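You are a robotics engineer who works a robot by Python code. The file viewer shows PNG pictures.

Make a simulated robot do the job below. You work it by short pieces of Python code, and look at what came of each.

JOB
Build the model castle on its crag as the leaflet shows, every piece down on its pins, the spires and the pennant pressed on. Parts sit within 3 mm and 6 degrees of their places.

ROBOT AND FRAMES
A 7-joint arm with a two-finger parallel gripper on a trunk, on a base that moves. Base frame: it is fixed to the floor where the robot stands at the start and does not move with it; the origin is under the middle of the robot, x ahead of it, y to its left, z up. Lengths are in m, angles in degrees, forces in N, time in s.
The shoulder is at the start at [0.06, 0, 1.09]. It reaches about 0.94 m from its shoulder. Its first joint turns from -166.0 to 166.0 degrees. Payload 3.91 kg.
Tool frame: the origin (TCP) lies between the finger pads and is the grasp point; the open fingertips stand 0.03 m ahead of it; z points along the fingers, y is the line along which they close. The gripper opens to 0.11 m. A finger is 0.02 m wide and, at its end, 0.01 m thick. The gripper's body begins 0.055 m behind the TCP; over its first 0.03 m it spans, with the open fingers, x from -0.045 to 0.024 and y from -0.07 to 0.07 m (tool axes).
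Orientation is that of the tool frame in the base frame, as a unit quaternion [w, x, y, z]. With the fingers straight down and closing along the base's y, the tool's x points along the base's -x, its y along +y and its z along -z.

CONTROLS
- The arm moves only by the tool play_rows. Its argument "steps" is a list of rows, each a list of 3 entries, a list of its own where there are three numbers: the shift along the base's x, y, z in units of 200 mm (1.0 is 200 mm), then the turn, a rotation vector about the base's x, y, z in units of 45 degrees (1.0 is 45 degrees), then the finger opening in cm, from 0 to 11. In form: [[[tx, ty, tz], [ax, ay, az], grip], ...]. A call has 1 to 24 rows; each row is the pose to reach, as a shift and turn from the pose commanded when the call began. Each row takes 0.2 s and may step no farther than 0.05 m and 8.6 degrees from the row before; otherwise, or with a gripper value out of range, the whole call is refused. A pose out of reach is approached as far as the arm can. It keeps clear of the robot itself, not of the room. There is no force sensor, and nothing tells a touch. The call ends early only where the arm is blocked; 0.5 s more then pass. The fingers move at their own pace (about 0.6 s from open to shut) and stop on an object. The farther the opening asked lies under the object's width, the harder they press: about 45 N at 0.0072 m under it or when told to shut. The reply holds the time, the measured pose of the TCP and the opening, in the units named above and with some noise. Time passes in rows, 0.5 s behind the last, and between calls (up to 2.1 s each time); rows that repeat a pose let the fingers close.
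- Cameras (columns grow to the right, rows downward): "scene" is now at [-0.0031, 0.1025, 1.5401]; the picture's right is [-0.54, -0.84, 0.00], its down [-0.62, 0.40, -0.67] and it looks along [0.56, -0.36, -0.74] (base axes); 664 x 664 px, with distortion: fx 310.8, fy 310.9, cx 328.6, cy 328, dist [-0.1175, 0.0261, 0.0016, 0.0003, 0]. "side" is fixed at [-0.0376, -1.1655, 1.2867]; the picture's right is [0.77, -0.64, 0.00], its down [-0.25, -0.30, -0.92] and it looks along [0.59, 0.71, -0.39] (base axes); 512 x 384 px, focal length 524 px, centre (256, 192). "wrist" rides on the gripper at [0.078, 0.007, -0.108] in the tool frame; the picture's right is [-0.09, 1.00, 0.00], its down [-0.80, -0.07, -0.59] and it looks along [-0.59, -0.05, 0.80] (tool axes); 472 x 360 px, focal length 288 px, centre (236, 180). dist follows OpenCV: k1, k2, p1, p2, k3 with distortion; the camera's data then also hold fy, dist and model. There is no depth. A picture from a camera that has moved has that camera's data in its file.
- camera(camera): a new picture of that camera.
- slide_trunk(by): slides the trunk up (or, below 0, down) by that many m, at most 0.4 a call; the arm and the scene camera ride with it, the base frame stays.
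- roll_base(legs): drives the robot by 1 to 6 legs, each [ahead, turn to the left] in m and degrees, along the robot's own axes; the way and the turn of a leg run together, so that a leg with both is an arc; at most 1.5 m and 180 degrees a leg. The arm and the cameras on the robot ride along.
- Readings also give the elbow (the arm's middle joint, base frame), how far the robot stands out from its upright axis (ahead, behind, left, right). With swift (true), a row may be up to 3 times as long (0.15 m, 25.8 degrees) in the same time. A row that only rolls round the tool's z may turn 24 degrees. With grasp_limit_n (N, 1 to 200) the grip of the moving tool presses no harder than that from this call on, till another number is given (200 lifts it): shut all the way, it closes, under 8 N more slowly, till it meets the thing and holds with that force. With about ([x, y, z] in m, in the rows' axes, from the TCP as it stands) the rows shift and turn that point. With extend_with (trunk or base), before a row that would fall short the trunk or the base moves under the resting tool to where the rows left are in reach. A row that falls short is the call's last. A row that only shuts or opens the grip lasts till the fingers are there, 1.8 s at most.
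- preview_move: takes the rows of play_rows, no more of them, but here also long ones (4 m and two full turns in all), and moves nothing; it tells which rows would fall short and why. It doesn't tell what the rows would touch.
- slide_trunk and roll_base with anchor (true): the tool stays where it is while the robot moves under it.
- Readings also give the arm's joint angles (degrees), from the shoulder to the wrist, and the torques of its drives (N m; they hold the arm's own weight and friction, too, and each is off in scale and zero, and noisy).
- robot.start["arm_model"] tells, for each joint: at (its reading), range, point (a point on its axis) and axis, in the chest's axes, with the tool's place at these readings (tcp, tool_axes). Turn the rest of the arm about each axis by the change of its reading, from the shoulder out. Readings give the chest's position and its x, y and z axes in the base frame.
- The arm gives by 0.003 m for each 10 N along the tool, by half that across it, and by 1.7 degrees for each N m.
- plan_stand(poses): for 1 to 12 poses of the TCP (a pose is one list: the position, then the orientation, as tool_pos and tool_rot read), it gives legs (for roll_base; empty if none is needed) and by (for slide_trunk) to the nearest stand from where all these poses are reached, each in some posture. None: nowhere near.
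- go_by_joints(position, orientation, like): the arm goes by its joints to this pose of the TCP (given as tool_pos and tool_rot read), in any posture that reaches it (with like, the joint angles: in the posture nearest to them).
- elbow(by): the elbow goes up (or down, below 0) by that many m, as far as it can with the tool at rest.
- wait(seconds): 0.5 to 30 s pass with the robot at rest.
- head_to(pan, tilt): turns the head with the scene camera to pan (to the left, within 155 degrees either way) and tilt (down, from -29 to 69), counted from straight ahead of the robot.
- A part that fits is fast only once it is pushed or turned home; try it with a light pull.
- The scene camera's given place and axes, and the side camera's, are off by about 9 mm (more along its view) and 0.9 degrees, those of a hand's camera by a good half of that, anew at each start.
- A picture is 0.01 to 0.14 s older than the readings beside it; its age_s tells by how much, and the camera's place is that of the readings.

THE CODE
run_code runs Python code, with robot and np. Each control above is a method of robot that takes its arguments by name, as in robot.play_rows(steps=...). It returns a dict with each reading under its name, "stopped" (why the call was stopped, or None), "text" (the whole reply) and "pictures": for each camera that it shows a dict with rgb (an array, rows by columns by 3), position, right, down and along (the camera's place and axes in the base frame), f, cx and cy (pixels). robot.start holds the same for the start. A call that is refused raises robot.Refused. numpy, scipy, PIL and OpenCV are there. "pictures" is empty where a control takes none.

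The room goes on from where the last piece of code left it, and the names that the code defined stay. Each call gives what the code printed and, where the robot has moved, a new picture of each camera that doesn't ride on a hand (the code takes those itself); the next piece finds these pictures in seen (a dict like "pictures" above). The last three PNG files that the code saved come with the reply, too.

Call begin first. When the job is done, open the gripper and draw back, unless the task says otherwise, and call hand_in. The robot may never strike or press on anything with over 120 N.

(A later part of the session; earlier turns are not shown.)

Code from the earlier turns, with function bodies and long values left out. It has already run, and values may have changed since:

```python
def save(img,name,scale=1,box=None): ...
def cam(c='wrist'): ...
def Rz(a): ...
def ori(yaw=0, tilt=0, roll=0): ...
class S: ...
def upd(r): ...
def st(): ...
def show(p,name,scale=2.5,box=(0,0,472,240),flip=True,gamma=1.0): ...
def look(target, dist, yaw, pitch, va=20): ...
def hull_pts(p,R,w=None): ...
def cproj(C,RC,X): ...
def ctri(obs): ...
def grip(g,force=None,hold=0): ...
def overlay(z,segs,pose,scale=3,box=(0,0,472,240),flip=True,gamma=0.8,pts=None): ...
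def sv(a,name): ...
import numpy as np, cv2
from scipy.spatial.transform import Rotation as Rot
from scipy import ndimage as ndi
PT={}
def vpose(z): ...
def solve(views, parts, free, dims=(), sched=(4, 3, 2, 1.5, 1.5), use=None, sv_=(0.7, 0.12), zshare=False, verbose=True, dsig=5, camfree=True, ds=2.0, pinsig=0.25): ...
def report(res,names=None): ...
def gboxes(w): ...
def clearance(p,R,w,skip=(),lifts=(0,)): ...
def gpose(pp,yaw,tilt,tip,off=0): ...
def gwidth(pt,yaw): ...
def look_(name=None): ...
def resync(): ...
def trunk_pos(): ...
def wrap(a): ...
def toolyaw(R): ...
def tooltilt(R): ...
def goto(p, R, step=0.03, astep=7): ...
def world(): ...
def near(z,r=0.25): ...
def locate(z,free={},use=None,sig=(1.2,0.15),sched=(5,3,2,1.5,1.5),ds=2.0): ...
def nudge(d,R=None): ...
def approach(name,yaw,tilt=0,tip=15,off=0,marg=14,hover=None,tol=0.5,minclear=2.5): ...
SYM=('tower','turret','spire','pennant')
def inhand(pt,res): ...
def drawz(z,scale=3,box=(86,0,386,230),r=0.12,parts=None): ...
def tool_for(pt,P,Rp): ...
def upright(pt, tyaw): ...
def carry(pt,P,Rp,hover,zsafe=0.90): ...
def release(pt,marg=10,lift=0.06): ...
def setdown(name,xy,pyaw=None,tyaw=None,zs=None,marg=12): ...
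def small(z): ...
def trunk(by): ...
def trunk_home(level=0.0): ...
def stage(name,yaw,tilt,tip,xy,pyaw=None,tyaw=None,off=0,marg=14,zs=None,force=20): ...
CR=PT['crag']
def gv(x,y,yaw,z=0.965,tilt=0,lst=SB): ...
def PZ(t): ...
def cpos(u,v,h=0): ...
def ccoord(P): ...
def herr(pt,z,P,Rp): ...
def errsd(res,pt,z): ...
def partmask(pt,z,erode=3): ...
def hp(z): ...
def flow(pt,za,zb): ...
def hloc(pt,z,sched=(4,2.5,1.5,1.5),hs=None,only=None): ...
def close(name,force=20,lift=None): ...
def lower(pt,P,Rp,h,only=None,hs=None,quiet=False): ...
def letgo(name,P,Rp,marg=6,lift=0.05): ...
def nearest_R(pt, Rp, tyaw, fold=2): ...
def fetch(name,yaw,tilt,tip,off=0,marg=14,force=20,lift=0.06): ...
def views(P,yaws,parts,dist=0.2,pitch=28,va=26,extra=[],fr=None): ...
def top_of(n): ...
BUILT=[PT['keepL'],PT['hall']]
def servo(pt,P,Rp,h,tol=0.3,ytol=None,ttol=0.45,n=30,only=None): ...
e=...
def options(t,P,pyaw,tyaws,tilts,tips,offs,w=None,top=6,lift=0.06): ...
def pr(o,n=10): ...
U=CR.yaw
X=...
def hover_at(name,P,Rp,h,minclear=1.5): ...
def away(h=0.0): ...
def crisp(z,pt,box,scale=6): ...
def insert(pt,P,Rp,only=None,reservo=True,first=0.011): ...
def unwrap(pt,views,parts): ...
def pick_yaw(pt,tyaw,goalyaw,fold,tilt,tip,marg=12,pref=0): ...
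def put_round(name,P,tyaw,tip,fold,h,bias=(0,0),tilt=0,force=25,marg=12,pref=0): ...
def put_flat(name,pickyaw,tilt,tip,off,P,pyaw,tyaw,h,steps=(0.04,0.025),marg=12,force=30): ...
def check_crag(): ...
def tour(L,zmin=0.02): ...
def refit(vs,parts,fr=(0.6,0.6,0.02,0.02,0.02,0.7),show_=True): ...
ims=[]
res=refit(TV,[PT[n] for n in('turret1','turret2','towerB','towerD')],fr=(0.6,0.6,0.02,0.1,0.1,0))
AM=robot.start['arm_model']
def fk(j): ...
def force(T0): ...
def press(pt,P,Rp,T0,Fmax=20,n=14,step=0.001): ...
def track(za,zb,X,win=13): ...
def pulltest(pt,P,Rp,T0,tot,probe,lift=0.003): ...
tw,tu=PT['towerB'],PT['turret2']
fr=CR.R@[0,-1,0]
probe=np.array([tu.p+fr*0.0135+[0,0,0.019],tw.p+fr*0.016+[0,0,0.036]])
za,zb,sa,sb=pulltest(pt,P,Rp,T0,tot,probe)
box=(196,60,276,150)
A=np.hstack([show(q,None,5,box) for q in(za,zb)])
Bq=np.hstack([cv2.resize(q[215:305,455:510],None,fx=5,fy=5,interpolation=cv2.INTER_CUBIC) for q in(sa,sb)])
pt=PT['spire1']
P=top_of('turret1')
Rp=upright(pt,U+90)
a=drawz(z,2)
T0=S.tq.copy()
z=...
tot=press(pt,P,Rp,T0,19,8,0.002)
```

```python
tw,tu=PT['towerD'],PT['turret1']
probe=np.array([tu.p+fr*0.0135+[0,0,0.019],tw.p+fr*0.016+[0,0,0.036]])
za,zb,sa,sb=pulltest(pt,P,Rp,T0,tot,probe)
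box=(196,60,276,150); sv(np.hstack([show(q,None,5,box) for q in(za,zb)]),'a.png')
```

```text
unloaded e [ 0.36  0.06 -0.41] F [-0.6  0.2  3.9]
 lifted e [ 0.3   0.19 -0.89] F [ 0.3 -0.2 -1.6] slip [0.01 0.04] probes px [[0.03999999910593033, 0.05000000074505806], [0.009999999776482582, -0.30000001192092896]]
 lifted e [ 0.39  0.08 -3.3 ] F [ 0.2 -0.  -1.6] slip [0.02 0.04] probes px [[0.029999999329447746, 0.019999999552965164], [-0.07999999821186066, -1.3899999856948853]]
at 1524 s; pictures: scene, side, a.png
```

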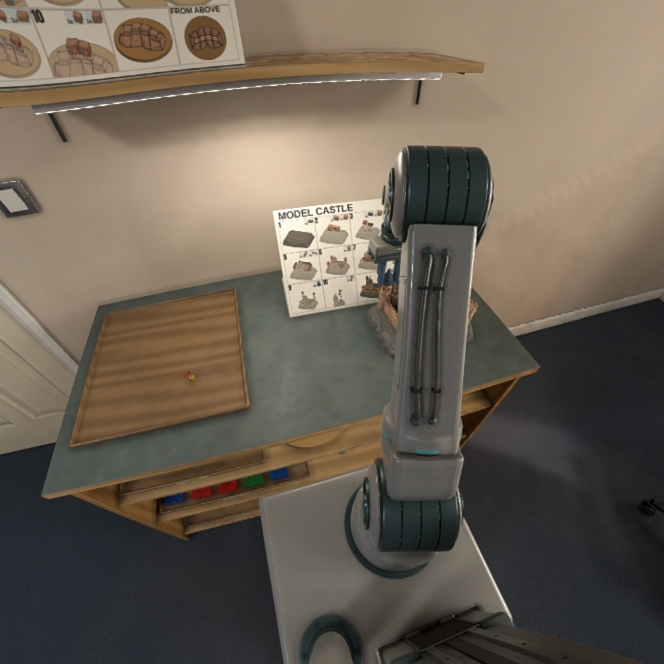

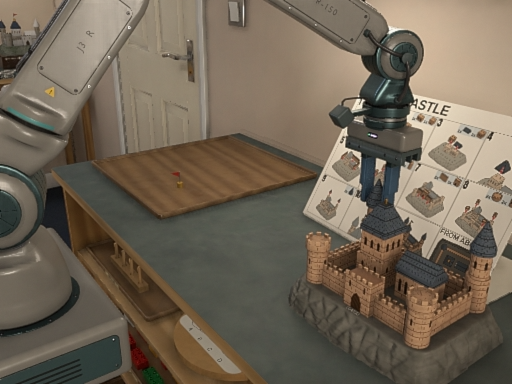

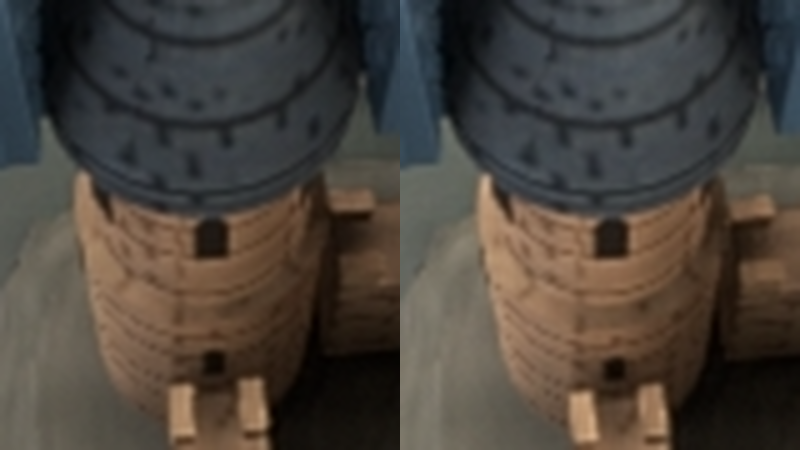

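```python
z=lower(pt,P,Rp,-0.0012); print(np.round(force(T0),1)); assert S.e[2]>-0.8
z=letgo('spire1',P,Rp,marg=8,lift=0.065); away()
goto([0.56,-0.40,1.08],ori(0)); pt=PT['pennant']; PV=[]; S.g=11
for yw,pitch in [(20,35),(70,30),(115,25),(-20,30)]:
    p,R=look(pt.p+[0,0,0.02],0.19,yw,pitch,24); assert hull_pts(p,R,0.11)[:,2].min()>0.88; goto(p,R); PV.append(look_())
for q in PV: q['sig']=(0.8,0.12)
res=solve(PV,[pt],{pt:(2,2,0,0,0,0)},sched=(4,3,2,1.5),ds=1.0); report(res,['pennant'])
def redmask(z):
    a=z['rgb'].astype(float); return (a[...,0]-a[...,1]*1.0)/(a.sum(2)+20)>0.2
best=[]
for ang in np.arange(60,170,1.0):
    sc=0
    for z in PV:
        r_=np.linspace(3,14,12); X=pt.p+np.c_[r_*np.cos(np.radians(ang)),r_*np.sin(np.radians(ang)),np.full(12,34.0)]*1e-3
        sc+=ndi.map_coordinates(redmask(z).astype(float),cproj(*vpose(z),X)[:,::-1].T,order=1).mean()
    best.append((sc,ang))
obs_=[]
for z in PV:
    vv,uu=np.nonzero(redmask(z)); c=cproj(*vpose(z),pt.p+[0,0,0.036])[0]; d=np.hypot(uu-c[0],vv-c[1]); m=d<60; pole=cproj(*vpose(z),pt.p+np.array([[0,0,0.028],[0,0,0.04]])); t=pole[1]-pole[0]; t/=np.linalg.norm(t)
    i=np.argmax(d*m); obs_.append((vpose(z),uu[i],vv[i]))
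X,e=ctri([obs_[0],obs_[1],obs_[3]]); print('flag tip',np.round((X-pt.p)*1e3,1),np.round(e,1),np.degrees(np.arctan2(*(X-pt.p)[1::-1])),max(best))
ims=[]
for z in PV:
    u,v=cproj(*vpose(z),pt.p+[0,0,0.022])[0].astype(int); ims.append(overlay(z,[np.array([pt.p+[0,0,X[2]-pt.p[2]],X])],vpose(z),4,(u-45,v-45,u+45,v+45)))
sv(np.hstack(ims),'a.png')
```

```text
lower to -1.2: e [ 0.05  0.18 -0.46] rot [-0.11  0.31  0.  ] slip px [0.03 0.05] 0.12 dtq [2.8 1.7]
[-0.7  0.3  3.9]
 placed spire1 off (u,v,z) mm [-0.16  0.13  0.18] rot [-0.19 -0.35  0.12]
spire1 [ 595.7 -708.7  951.7] yaw -8.4 edges 309 in 0.74  [0.13 0.06 0.28 0.17 0.19 0.  ]
Traceback (most recent call last):
  File "code90", line 6, in <module>
    p,R=look(pt.p+[0,0,0.02],0.19,yw,pitch,24); assert hull_pts(p,R,0.11)[:,2].min()>0.88; goto(p,R); PV.append(look_())
                                                       ^^^^^^^^^^^^^^^^^^^^^^^^^^^^^^^^^^
AssertionError
at 1533 s; pictures: scene, side
```

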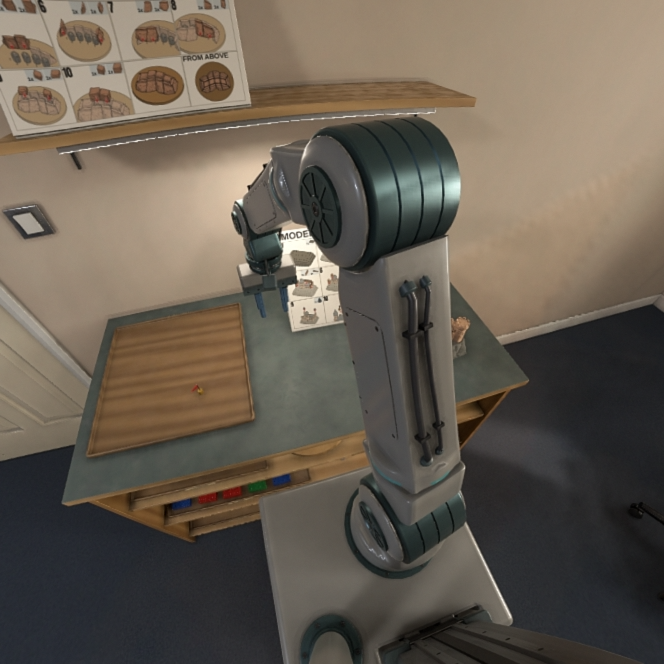

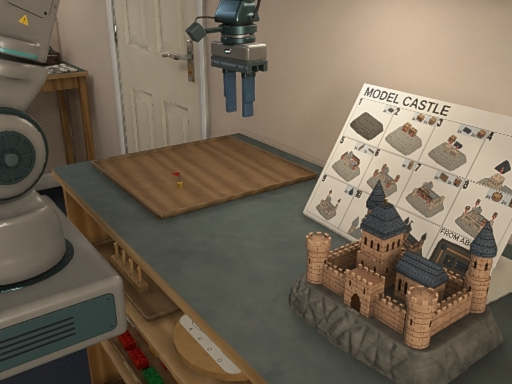

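```python
PV=[]; S.g=11
for yw,pitch in [(20,35),(70,30),(115,25),(-20,30)]:
    p,R=look(pt.p+[0,0,0.02],0.215,yw,pitch,24); assert hull_pts(p,R,0.11)[:,2].min()>0.882; goto(p,R); PV.append(look_())
for q in PV: q['sig']=(0.8,0.12)
res=solve(PV,[pt],{pt:(2,2,0,0,0,0)},sched=(4,3,2,1.5),ds=1.0); report(res,['pennant'])
def redmask(z):
    a=z['rgb'].astype(float); return (a[...,0]-a[...,1]*1.0)/(a.sum(2)+20)>0.2
obs_=[]
for z in PV:
    vv,uu=np.nonzero(redmask(z)); c=cproj(*vpose(z),pt.p+[0,0,0.034])[0]; d=np.hypot(uu-c[0],vv-c[1]); m=d<60
    i=np.argmax(d*m); obs_.append((vpose(z),uu[i],vv[i]))
X,e=ctri(obs_); print('flag tip',np.round((X-pt.p)*1e3,1),np.round(e,1).tolist(),np.degrees(np.arctan2(*(X-pt.p)[1::-1])))
ims=[]
for z in PV:
    u,v=cproj(*vpose(z),pt.p+[0,0,0.022])[0].astype(int); ims.append(overlay(z,[np.array([pt.p+[0,0,X[2]-pt.p[2]],X])],vpose(z),4,(u-45,v-45,u+45,v+45)))
sv(np.hstack(ims),'a.png')
```

```text
pennant [ 563.3 -164.2  825.2] yaw 0.0 edges 324 in 0.92  [0.43 0.42 0.   0.   0.   0.  ]
flag tip [-13.4  17.   33.1] [[0.2, 0.0], [-0.1, 0.2], [0.0, -0.1], [-0.3, -0.1]] 128.26125376539682
at 1544 s; pictures: scene, side, a.png
```

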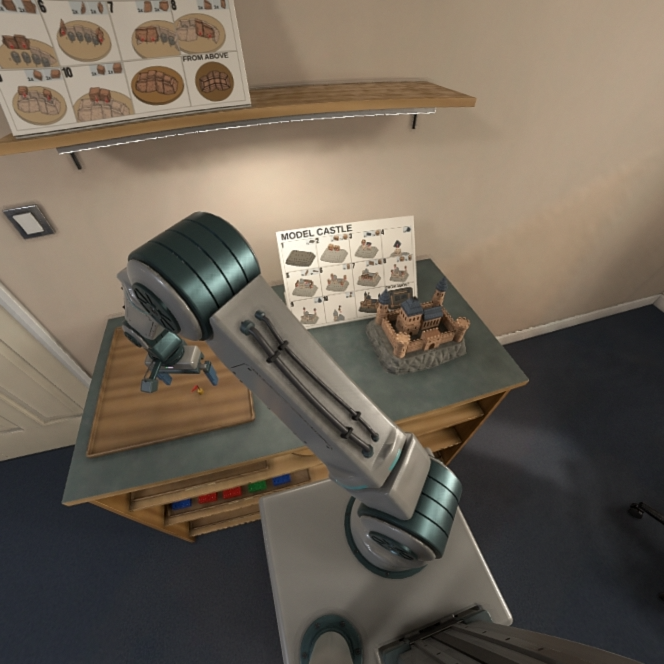

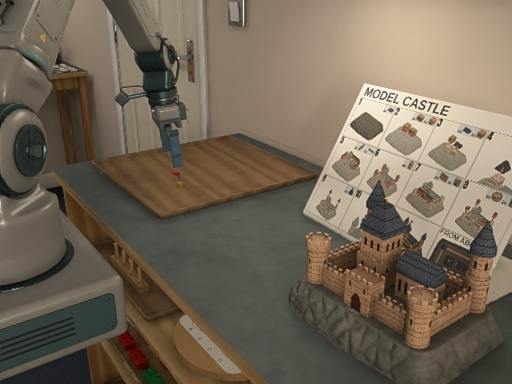

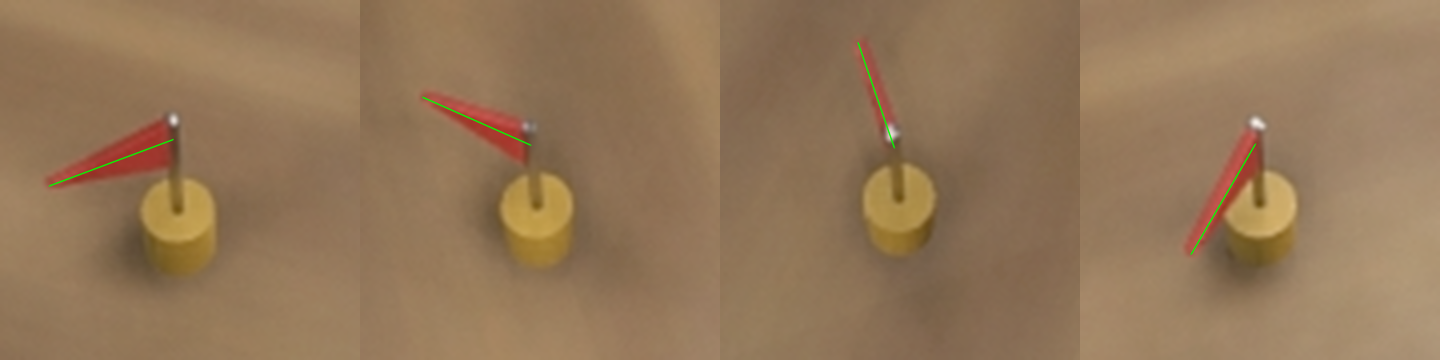

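```python
pt.R=Rz(128.3); pt.useyaw=True
z=approach('pennant',128.3,0,2.5,marg=14,tol=0.4); a=drawz(z,4,(166,40,306,200))
z=close('pennant',35,0.06); sv(np.hstack([a,drawz(z,4,(166,40,306,200))]),'a.png')
```

```text
pennant clear (999, '', '') open 26.4 hover 50
 aligned 1 [-0.13  0.38  1.87] [ 0.04 -0.12 -0.07]
pennant [ 564.  -164.7  825.2] yaw 128.3 edges 41 in 0.93  [0.95 0.97 0.   0.   0.   0.  ]
 down [-0.03  0.27 -0.5 ] [ 0.07 -0.09  0.  ]
 width 0.0119 model 0.0124
 in hand [-0.45  0.01 32.99] moved [-0.22  0.01 -0.01] [ 0.   -0.05  0.  ] w 0.0119 edges 20 0.95
 flow since open (array([-0.63, -0.86], dtype=float32), 1.3) y0 -0.21
at 1556 s; pictures: scene, side, a.png
```

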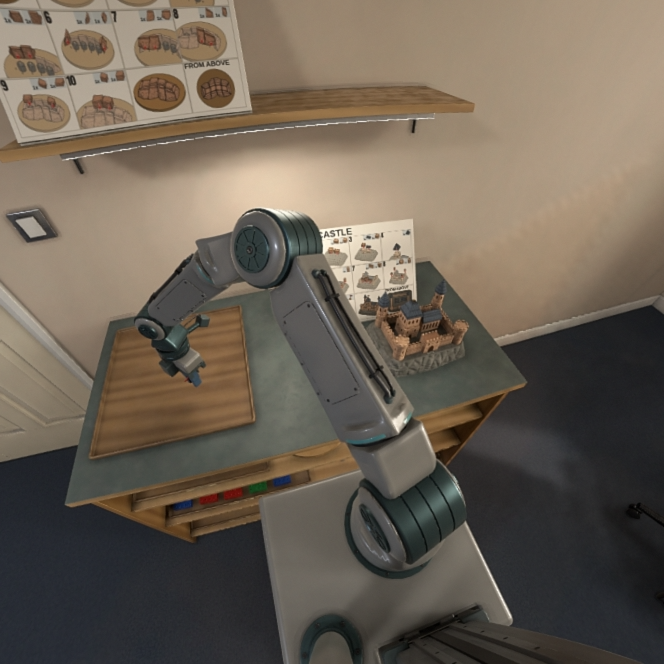

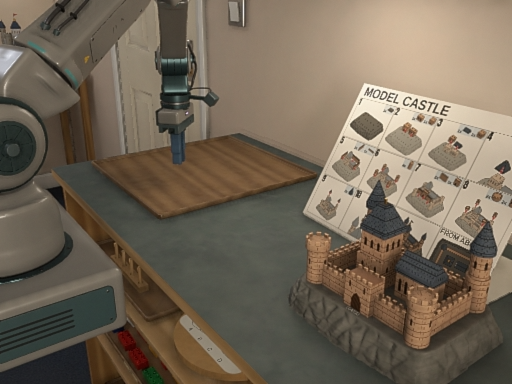

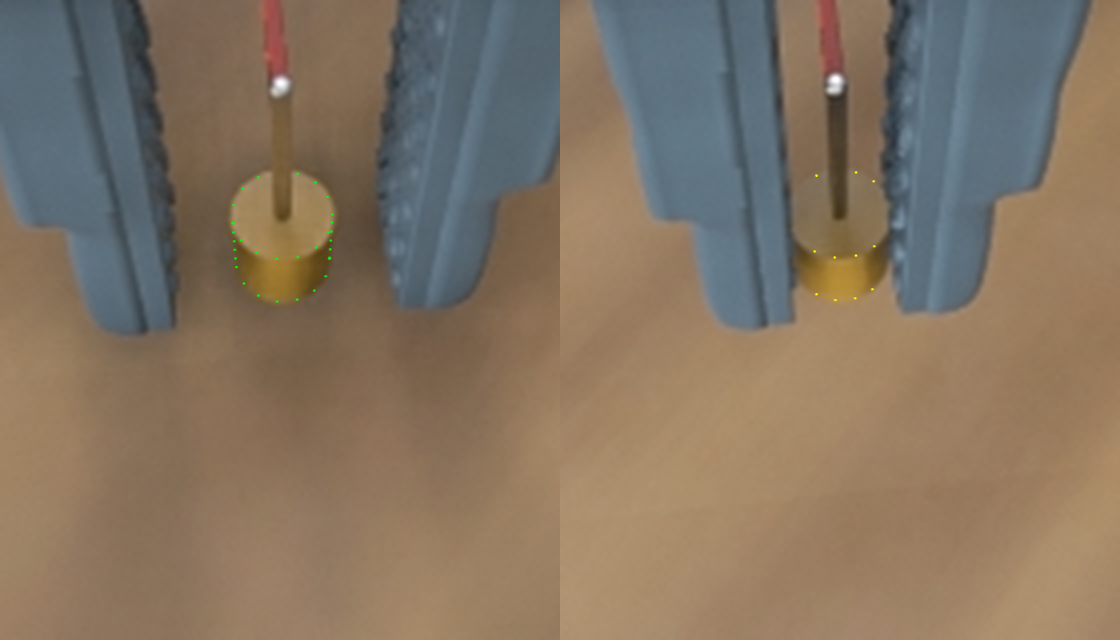

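```python
P=top_of('kroof'); Rp=Rz(U)
hover_at('pennant',P,Rp,0.024); z=servo(pt,P,Rp,0.024,tol=0.35,ytol=1.0); a=drawz(z,4,(166,20,306,180))
lower(pt,P,Rp,0.011)
if np.hypot(*S.e[:2])>0.55: servo(pt,P,Rp,0.011,tol=0.4,ytol=1.0)
T0=S.tq.copy()
for h in (0.007,0.004,0.002):
    z=lower(pt,P,Rp,h); Fv=force(T0); print('    F',np.round(Fv,1))
    if -S.e[2]>h*1e3+1.5 or Fv[2]>5: print('resists'); break
sv(np.hstack([a,drawz(S.z,4,(166,20,306,180))]),'a.png')
```

```text
place clear (3.4, 'kroof', 'tip') leaflet 0.153
 arrive [-0.1  1.4  1.4] [-0.15 -0.29  0.05] vision-reading [-0.8 -0.4 -0.9]
 servo h=24 tries 6 e [-0.02  0.33 -0.15] rot [0.08 0.21 0.  ] sd [0.11 0.12 0.11] pins 0 edges 1458 slip px [-0.05  3.68] 3.8
 lower to 11.0: e [ -0.1    0.32 -11.73] rot [0.06 0.23 0.01] slip px [-0.3   2.09] 2.23 dtq [0.3 0.2]
 lower to 7.0: e [-0.35  0.24 -7.51] rot [0.03 0.2  0.01] slip px [-0.03  1.48] 1.63 dtq [-0.2 -0.4]
    F [ 0.1  0.2 -0.7]
 lower to 4.0: e [ 0.31  0.07 -3.6 ] rot [ 0.05  0.21 -0.  ] slip px [-0.28  2.16] 2.32 dtq [-0.7  0.4]
    F [ 0.4  0.  -1.5]
 lower to 2.0: e [ 0.16 -0.01 -1.36] rot [ 0.08  0.2  -0.01] slip px [-0.23  2.4 ] 2.56 dtq [ 0.5 -0.1]
    F [ 0.2  0.1 -0.8]
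at 1572 s; pictures: scene, side, a.png
```

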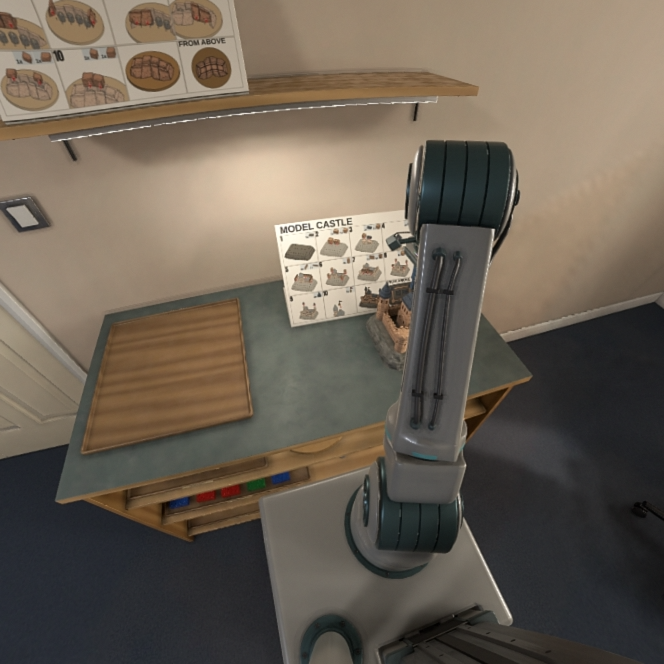

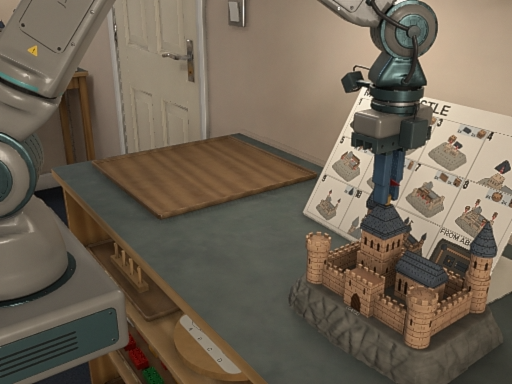

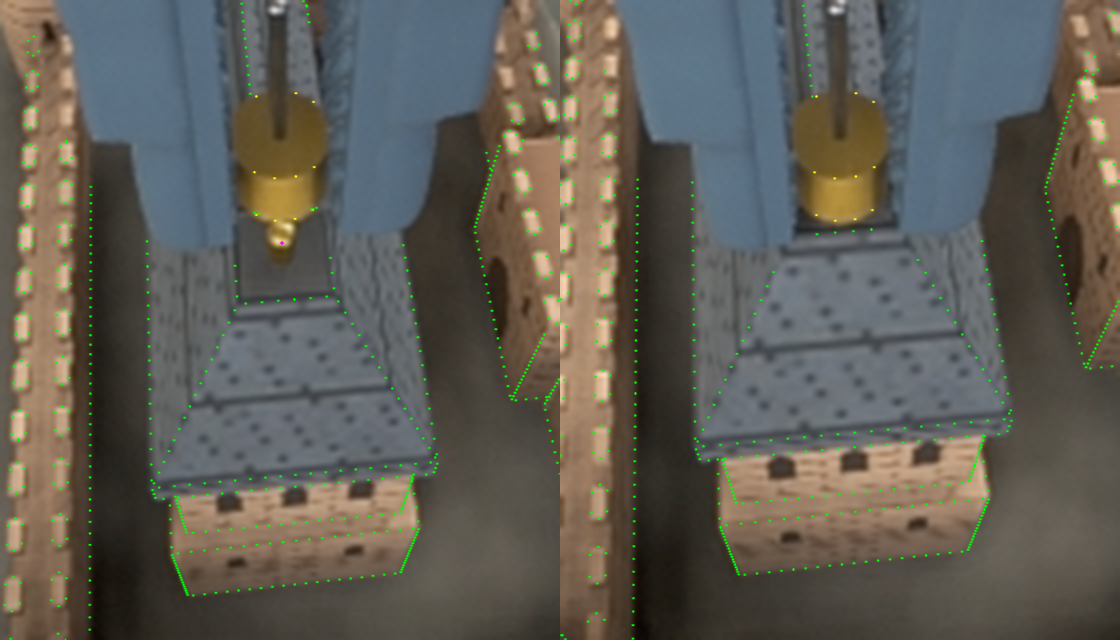

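```python
pt.zref=S.z
tot=press(pt,P,Rp,T0,19,9,0.0015)
kr=PT['kroof']; ku=PT['keepU']; lf=CR.R@[-1,0,0]
probe=np.array([kr.p+lf*0.0165+[0,0,0.022],ku.p+lf*0.021+[0,0,0.018]])
za,zb,sa,sb=pulltest(pt,P,Rp,T0,tot,probe)
box=(186,30,286,150); A=np.hstack([show(q,None,4,box) for q in(za,zb)]); Bq=np.hstack([cv2.resize(q[180:260,350:420],None,fx=6,fy=6,interpolation=cv2.INTER_CUBIC) for q in(sa,sb)]); sv(np.hstack([A,Bq]),'a.png')
```

```text
2 mm: e [ 0.1  -0.04 -0.2 ] rot [0.05 0.14 0.  ] slip [0.03 0.05] F [ 0.2  0.3 -2.2] w 0.0119
  3 mm: e [ 0.08 -0.01 -0.09] rot [ 0.14  0.25 -0.02] slip [0.01 0.1 ] F [0.3 0.  1.3] w 0.0119
  5 mm: e [ 0.08  0.04 -0.11] rot [ 0.18  0.3  -0.01] slip [0.04 0.02] F [0.2 0.5 7.3] w 0.0119
  6 mm: e [ 0.06  0.04 -0.09] rot [ 0.18  0.3  -0.01] slip [0.03 0.07] F [0.3 0.3 9.9] w 0.0119
  8 mm: e [ 0.05  0.02 -0.08] rot [ 0.19  0.23 -0.01] slip [0.02 0.07] F [ 0.8  0.6 14.5] w 0.0119
  9 mm: e [ 0.09  0.   -0.07] rot [ 0.23  0.23 -0.  ] slip [0.02 0.01] F [ 1.1  0.2 16.5] w 0.0119
  10 mm: e [ 0.08  0.05 -0.04] rot [0.25 0.24 0.  ] slip [0.04 0.06] F [ 0.5  0.5 23.1] w 0.0119
 unloaded e [-0.09  0.16 -0.3 ] F [ 0.7 -0.3  0.4]
 lifted e [ 0.18  0.03 -1.42] F [ 0.8 -0.1 -3.2] slip [0.07 0.03] probes px [[0.019999999552965164, 0.05000000074505806], [0.75, -0.3100000023841858]]
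 lifted e [-0.05  0.11 -2.52] F [ 0.7 -0.1 -3.3] slip [ 0.03 -0.01] probes px [[0.009999999776482582, 0.05000000074505806], [0.20000000298023224, -0.7699999809265137]]
at 1578 s; pictures: scene, side, a.png
```

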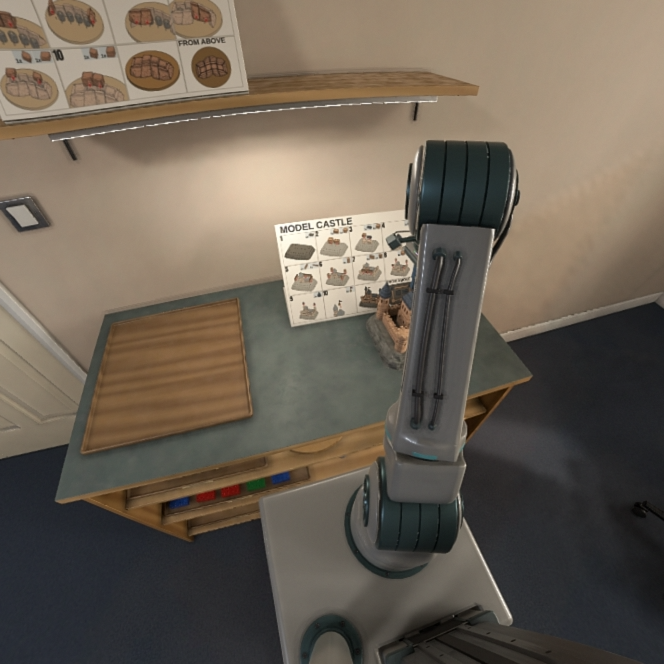

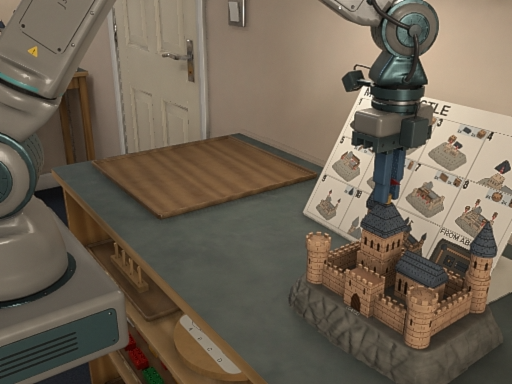

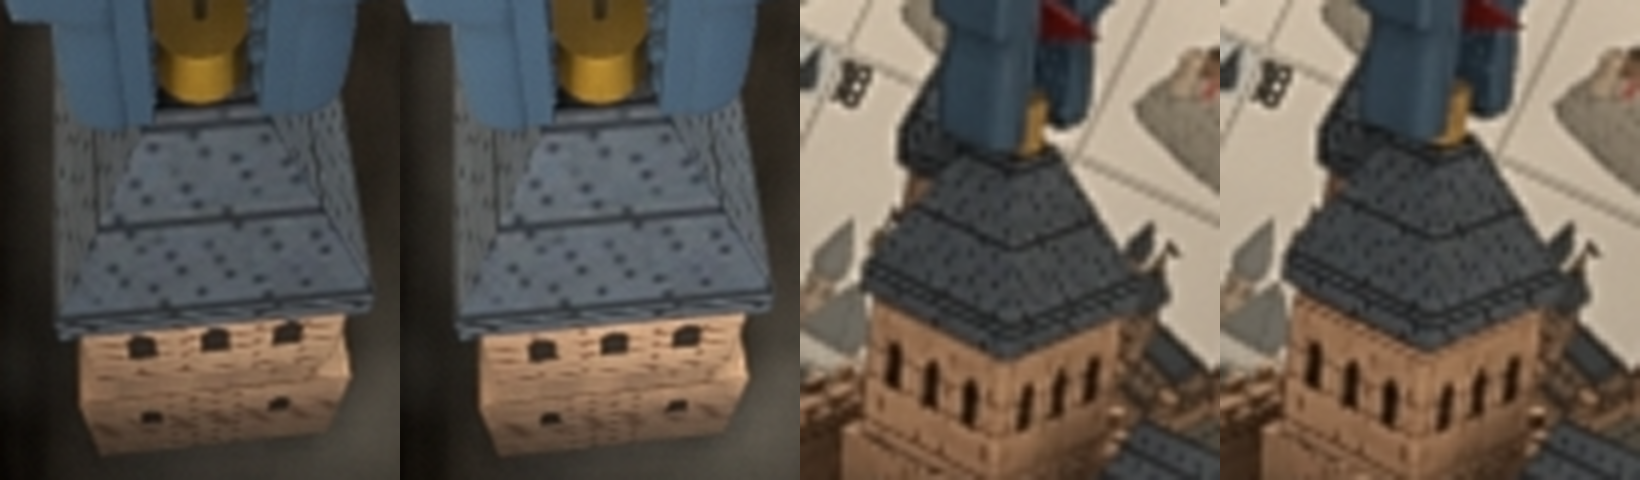

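```python
z=lower(pt,P,Rp,-0.0015); print(np.round(force(T0),1)); assert S.e[2]>-0.8
z=letgo('pennant',P,Rp,marg=12,lift=0.06); away()
FV=tour([(-60,0,60,-94,30),(50,0,50,-94,28),(0,40,60,-165,24),(-30,-40,50,-50,36),(0,-40,50,-4,36),(-60,50,80,-4,30),(60,50,70,-4,30),(30,-40,50,40,36),(60,0,50,86,36),(-50,0,70,86,30)],zmin=0.02)
goto([0.47,-0.72,1.12],ori(-4))
for q in FV: q['sig']=(1.0,0.1)
res=solve(FV,[q for q in PT.values()],{q:(1.5,1.5,2,1.5,1.5,0 if q.t in SYM else 2) if q.t not in('keepL','hall') else (0.2,0.2,0.2,0.2,0.2,0.2) for q in BUILT},use=BUILT,sched=(4,3,2,1.5,1.5),ds=2.0)
NOM={'keepL':(-34,10,0),'hall':(37,12,0),'keepU':(-34,10,46),'hroof':(37,12,40),'kroof':(-34,10,84),'wallS1':(-92,0,0),'wallS2':(92,0,0),'wallB':(0,62,0),'towerD':(-92,62,0),'towerB':(92,62,0),'towerC':(-92,-62,0),'towerA':(92,-62,0),'wallF2':(-49.5,-62,0),'wallF1':(49.5,-62,0),'gate':(0,-62,0),'crown2':(-92,-62,50),'crown1':(92,-62,50),'turret1':(-92,62,50),'turret2':(92,62,50),'spire1':(-92,62,86),'spire2':(92,62,86),'pennant':(-34,10,126)}
for n,c in NOM.items():
    q=PT[n]; print(f'{n:8s} off',np.round(ccoord(q.p)-c,1),'tilt',round(float(np.degrees(np.arccos(min(1,q.R[2,2])))),1),'yaw',None if q.t in SYM else round(float((q.yaw-U+22.5)%45-22.5),1),'fit',round(float(np.mean(res['stat'].get((q,'e'),np.array([9]))<0.6)),2))
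sv(np.vstack([show(FV[i],None,2.5,(0,0,472,230),gamma=0.8) for i in (4,2)]),'a.png'); save(cam('side'),'b.png',4.5,(280,155,512,384))
```

```text
lower to -1.5: e [-0.02 -0.01 -0.18] rot [ 0.09  0.05 -0.02] slip px [0.02 0.08] 0.11 dtq [1. 1.]
[ 0.7 -0.  -1. ]
 placed pennant off (u,v,z) mm [-1.36  0.28  2.49] rot [ 0.12 -0.06  0.02]
pennant [ 540.  -762.9  993.7] yaw -93.3 edges 106 in 0.61  [0.1  0.31 0.69 0.29 0.29 0.  ]
keepL    off [-0.3 -0.1  0. ] tilt 0.2 yaw -0.0 fit 0.75
hall     off [0.1 0.2 0. ] tilt 0.1 yaw 0.1 fit 0.88
keepU    off [-0.2 -0.5  0.6] tilt 1.0 yaw 0.0 fit 0.56
hroof    off [ 0.2 -0.1  0.8] tilt 0.7 yaw 0.2 fit 0.69
kroof    off [ 0.  -0.4 -0. ] tilt 0.2 yaw -0.5 fit 0.62
wallS1   off [-0.5 -0.2  0.1] tilt 0.2 yaw 0.1 fit 0.89
wallS2   off [-0.1 -0.4 -0.1] tilt 0.4 yaw -0.0 fit 0.91
wallB    off [0.2 0.  0. ] tilt 0.2 yaw -0.1 fit 0.87
towerD   off [-0.5  0.3 -0.3] tilt 0.2 yaw None fit 0.75
towerB   off [-0.1  0.2 -0.1] tilt 0.1 yaw None fit 0.78
towerC   off [-0.4  0.1  0.4] tilt 0.9 yaw None fit 0.84
towerA   off [-0.1  0.  -0.1] tilt 0.6 yaw None fit 0.81
wallF2   off [-0.5  0.6 -0.1] tilt 0.3 yaw 0.0 fit 0.81
wallF1   off [ 0.3  0.5 -0.2] tilt 0.4 yaw -0.1 fit 0.83
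gate     off [0.4 0.5 0. ] tilt 0.3 yaw 0.1 fit 0.88
crown2   off [-1.  -0.4 -0.1] tilt 0.8 yaw -0.5 fit 0.74
crown1   off [-0.3 -0.2 -0.4] tilt 0.9 yaw 0.3 fit 0.74
turret1  off [-0.5  0.2  1.1] tilt 0.1 yaw None fit 0.68
turret2  off [-0.2 -0.8  1.2] tilt 2.2 yaw None fit 0.52
spire1   off [-0.7  0.6  0.4] tilt 0.7 yaw None fit 0.73
spire2   off [0.1 0.2 0.4] tilt 0.5 yaw None fit 0.74
pennant  off [ 0.6 -1.  -0.5] tilt 3.1 yaw None fit 0.64
at 1608 s; pictures: scene, side, a.png, b.png
```

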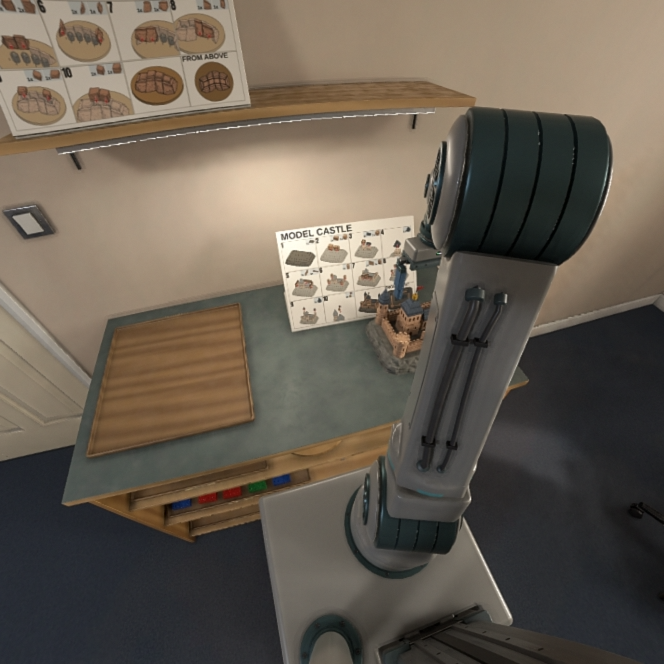

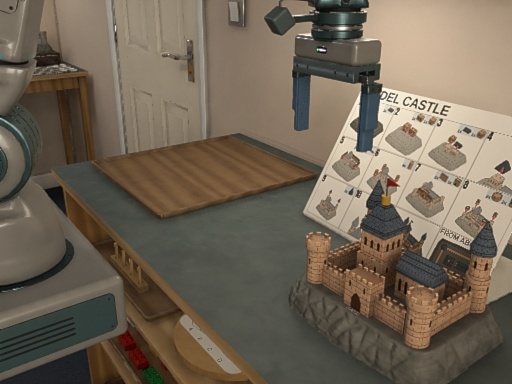

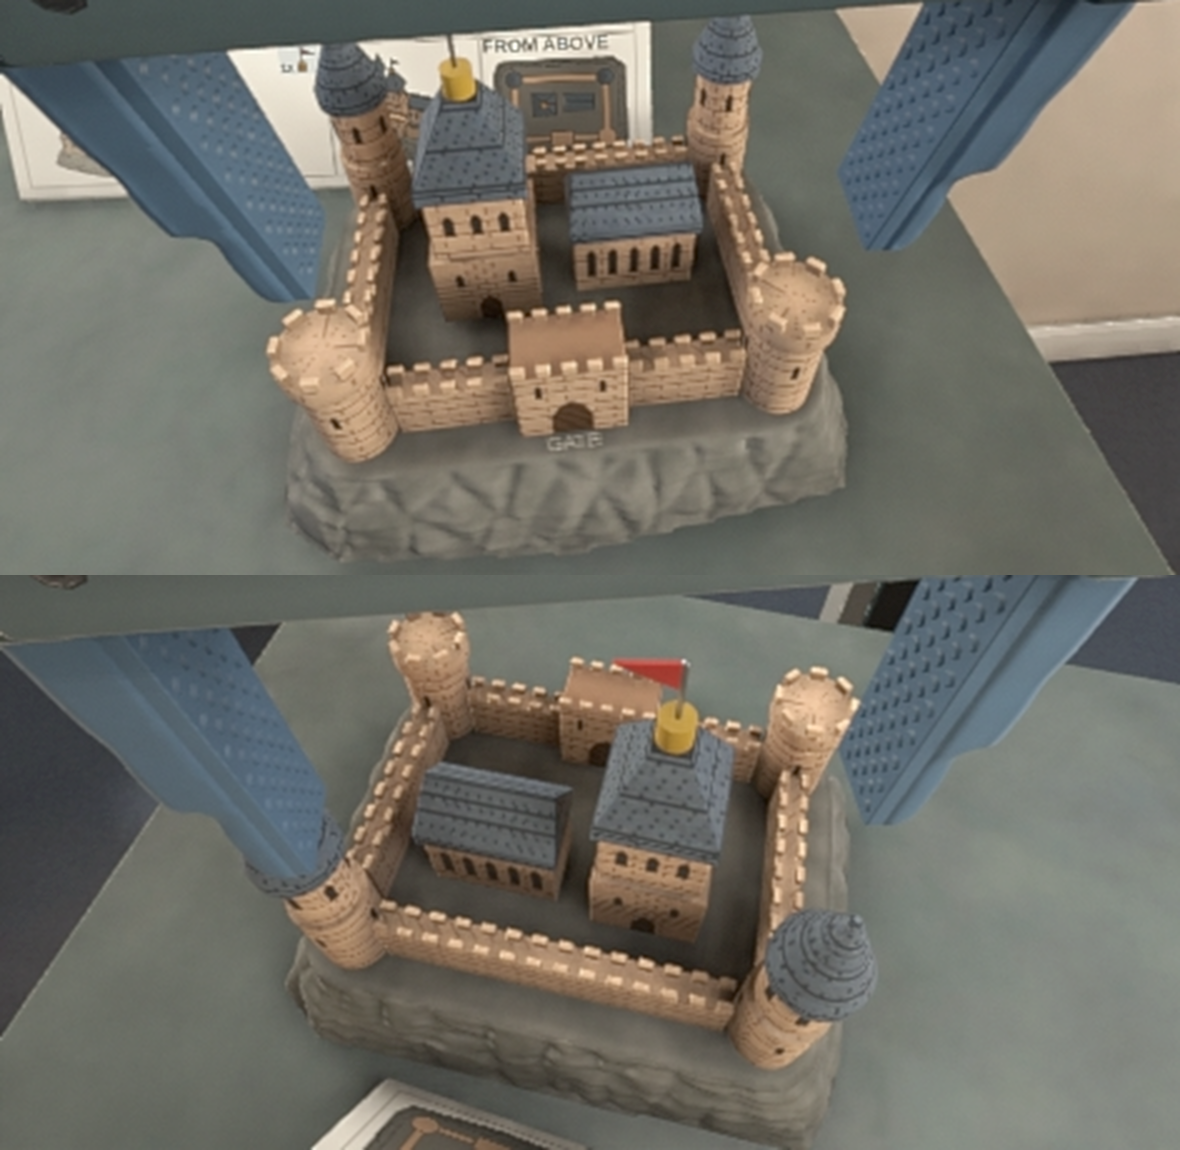

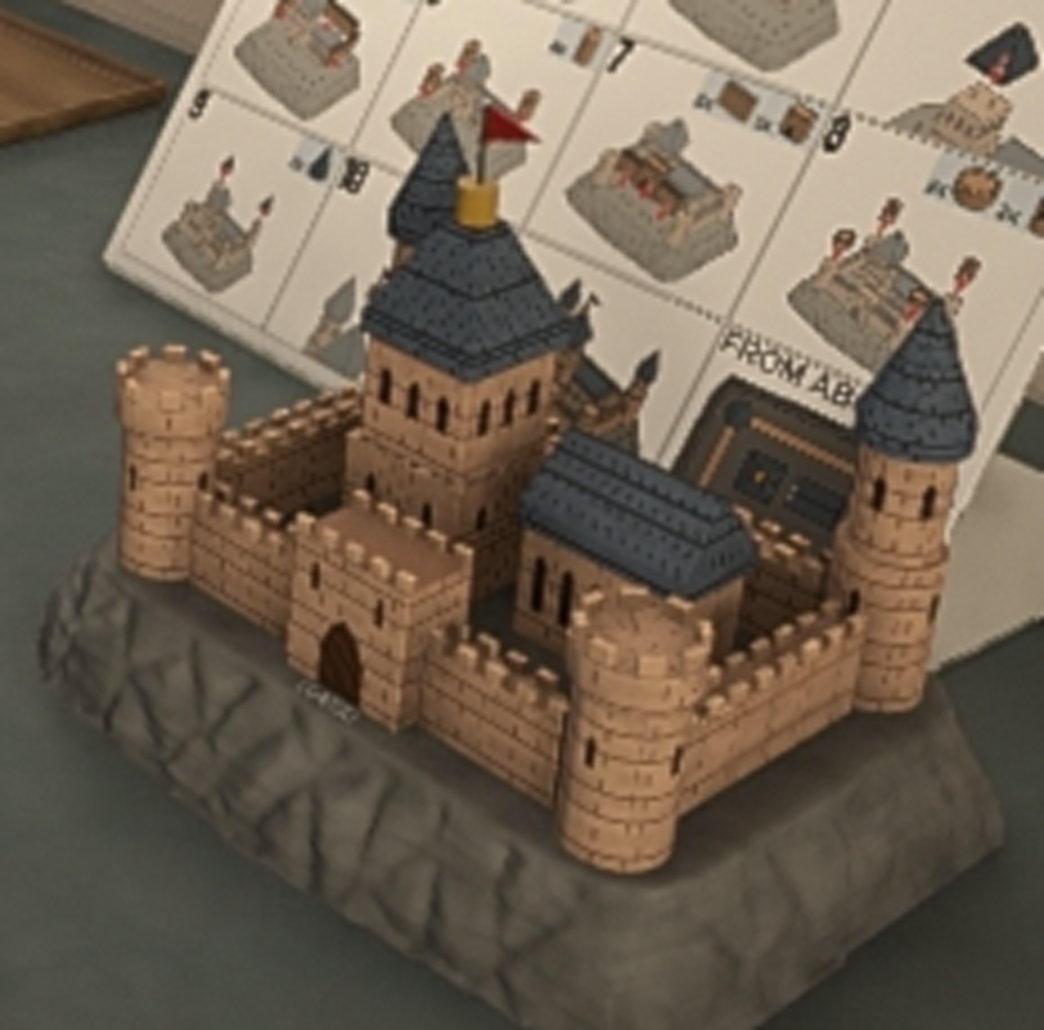

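```python
goto([0.47,-0.70,1.16],ori(-4)); goto([0.38,-0.40,1.18],ori(-4)); grip(11,200)
robot.head_to(pan=-25,tilt=45); upd(robot.wait(seconds=2)); st(); print(check_crag(),S.cc)
a=cam('side')['rgb']; save(np.vstack([robot.start['pictures']['side']['rgb'],a]),'a.png',1.6)
```

```text
p [ 0.3822 -0.4003  1.1797] err mm [ 2.2 -0.3 -0.3] rot err [-0.12 -0.11 -0.01] w 0.11 j [  1.3 -14.2  17.3 123.8   4.3  69.8  13.9] elbow [0.0464, -0.4614, 1.4705] base [0.0417, -0.4756, -4.4] chest z 1.0918
True [(0, 0, 0.92), (0, 0, 0.94), (0, 0, 0.99)]
at 1615 s; pictures: scene, side, a.png
```

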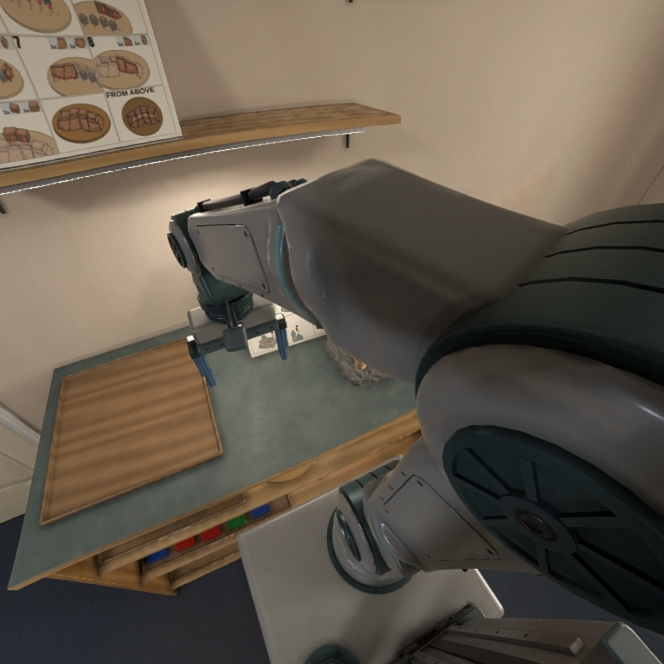

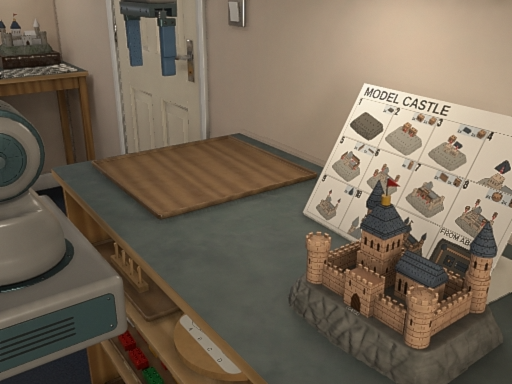

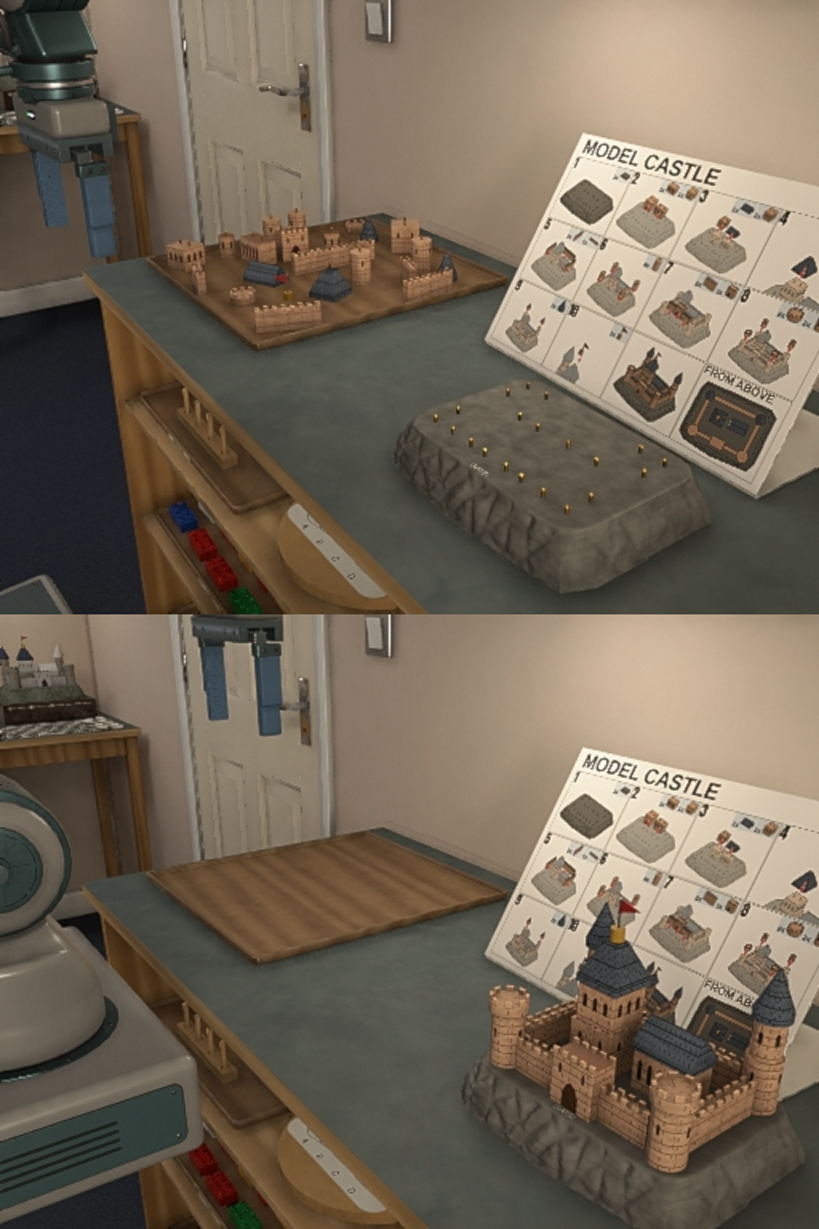

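Request:
hand_in()

```text
Handed in.
```

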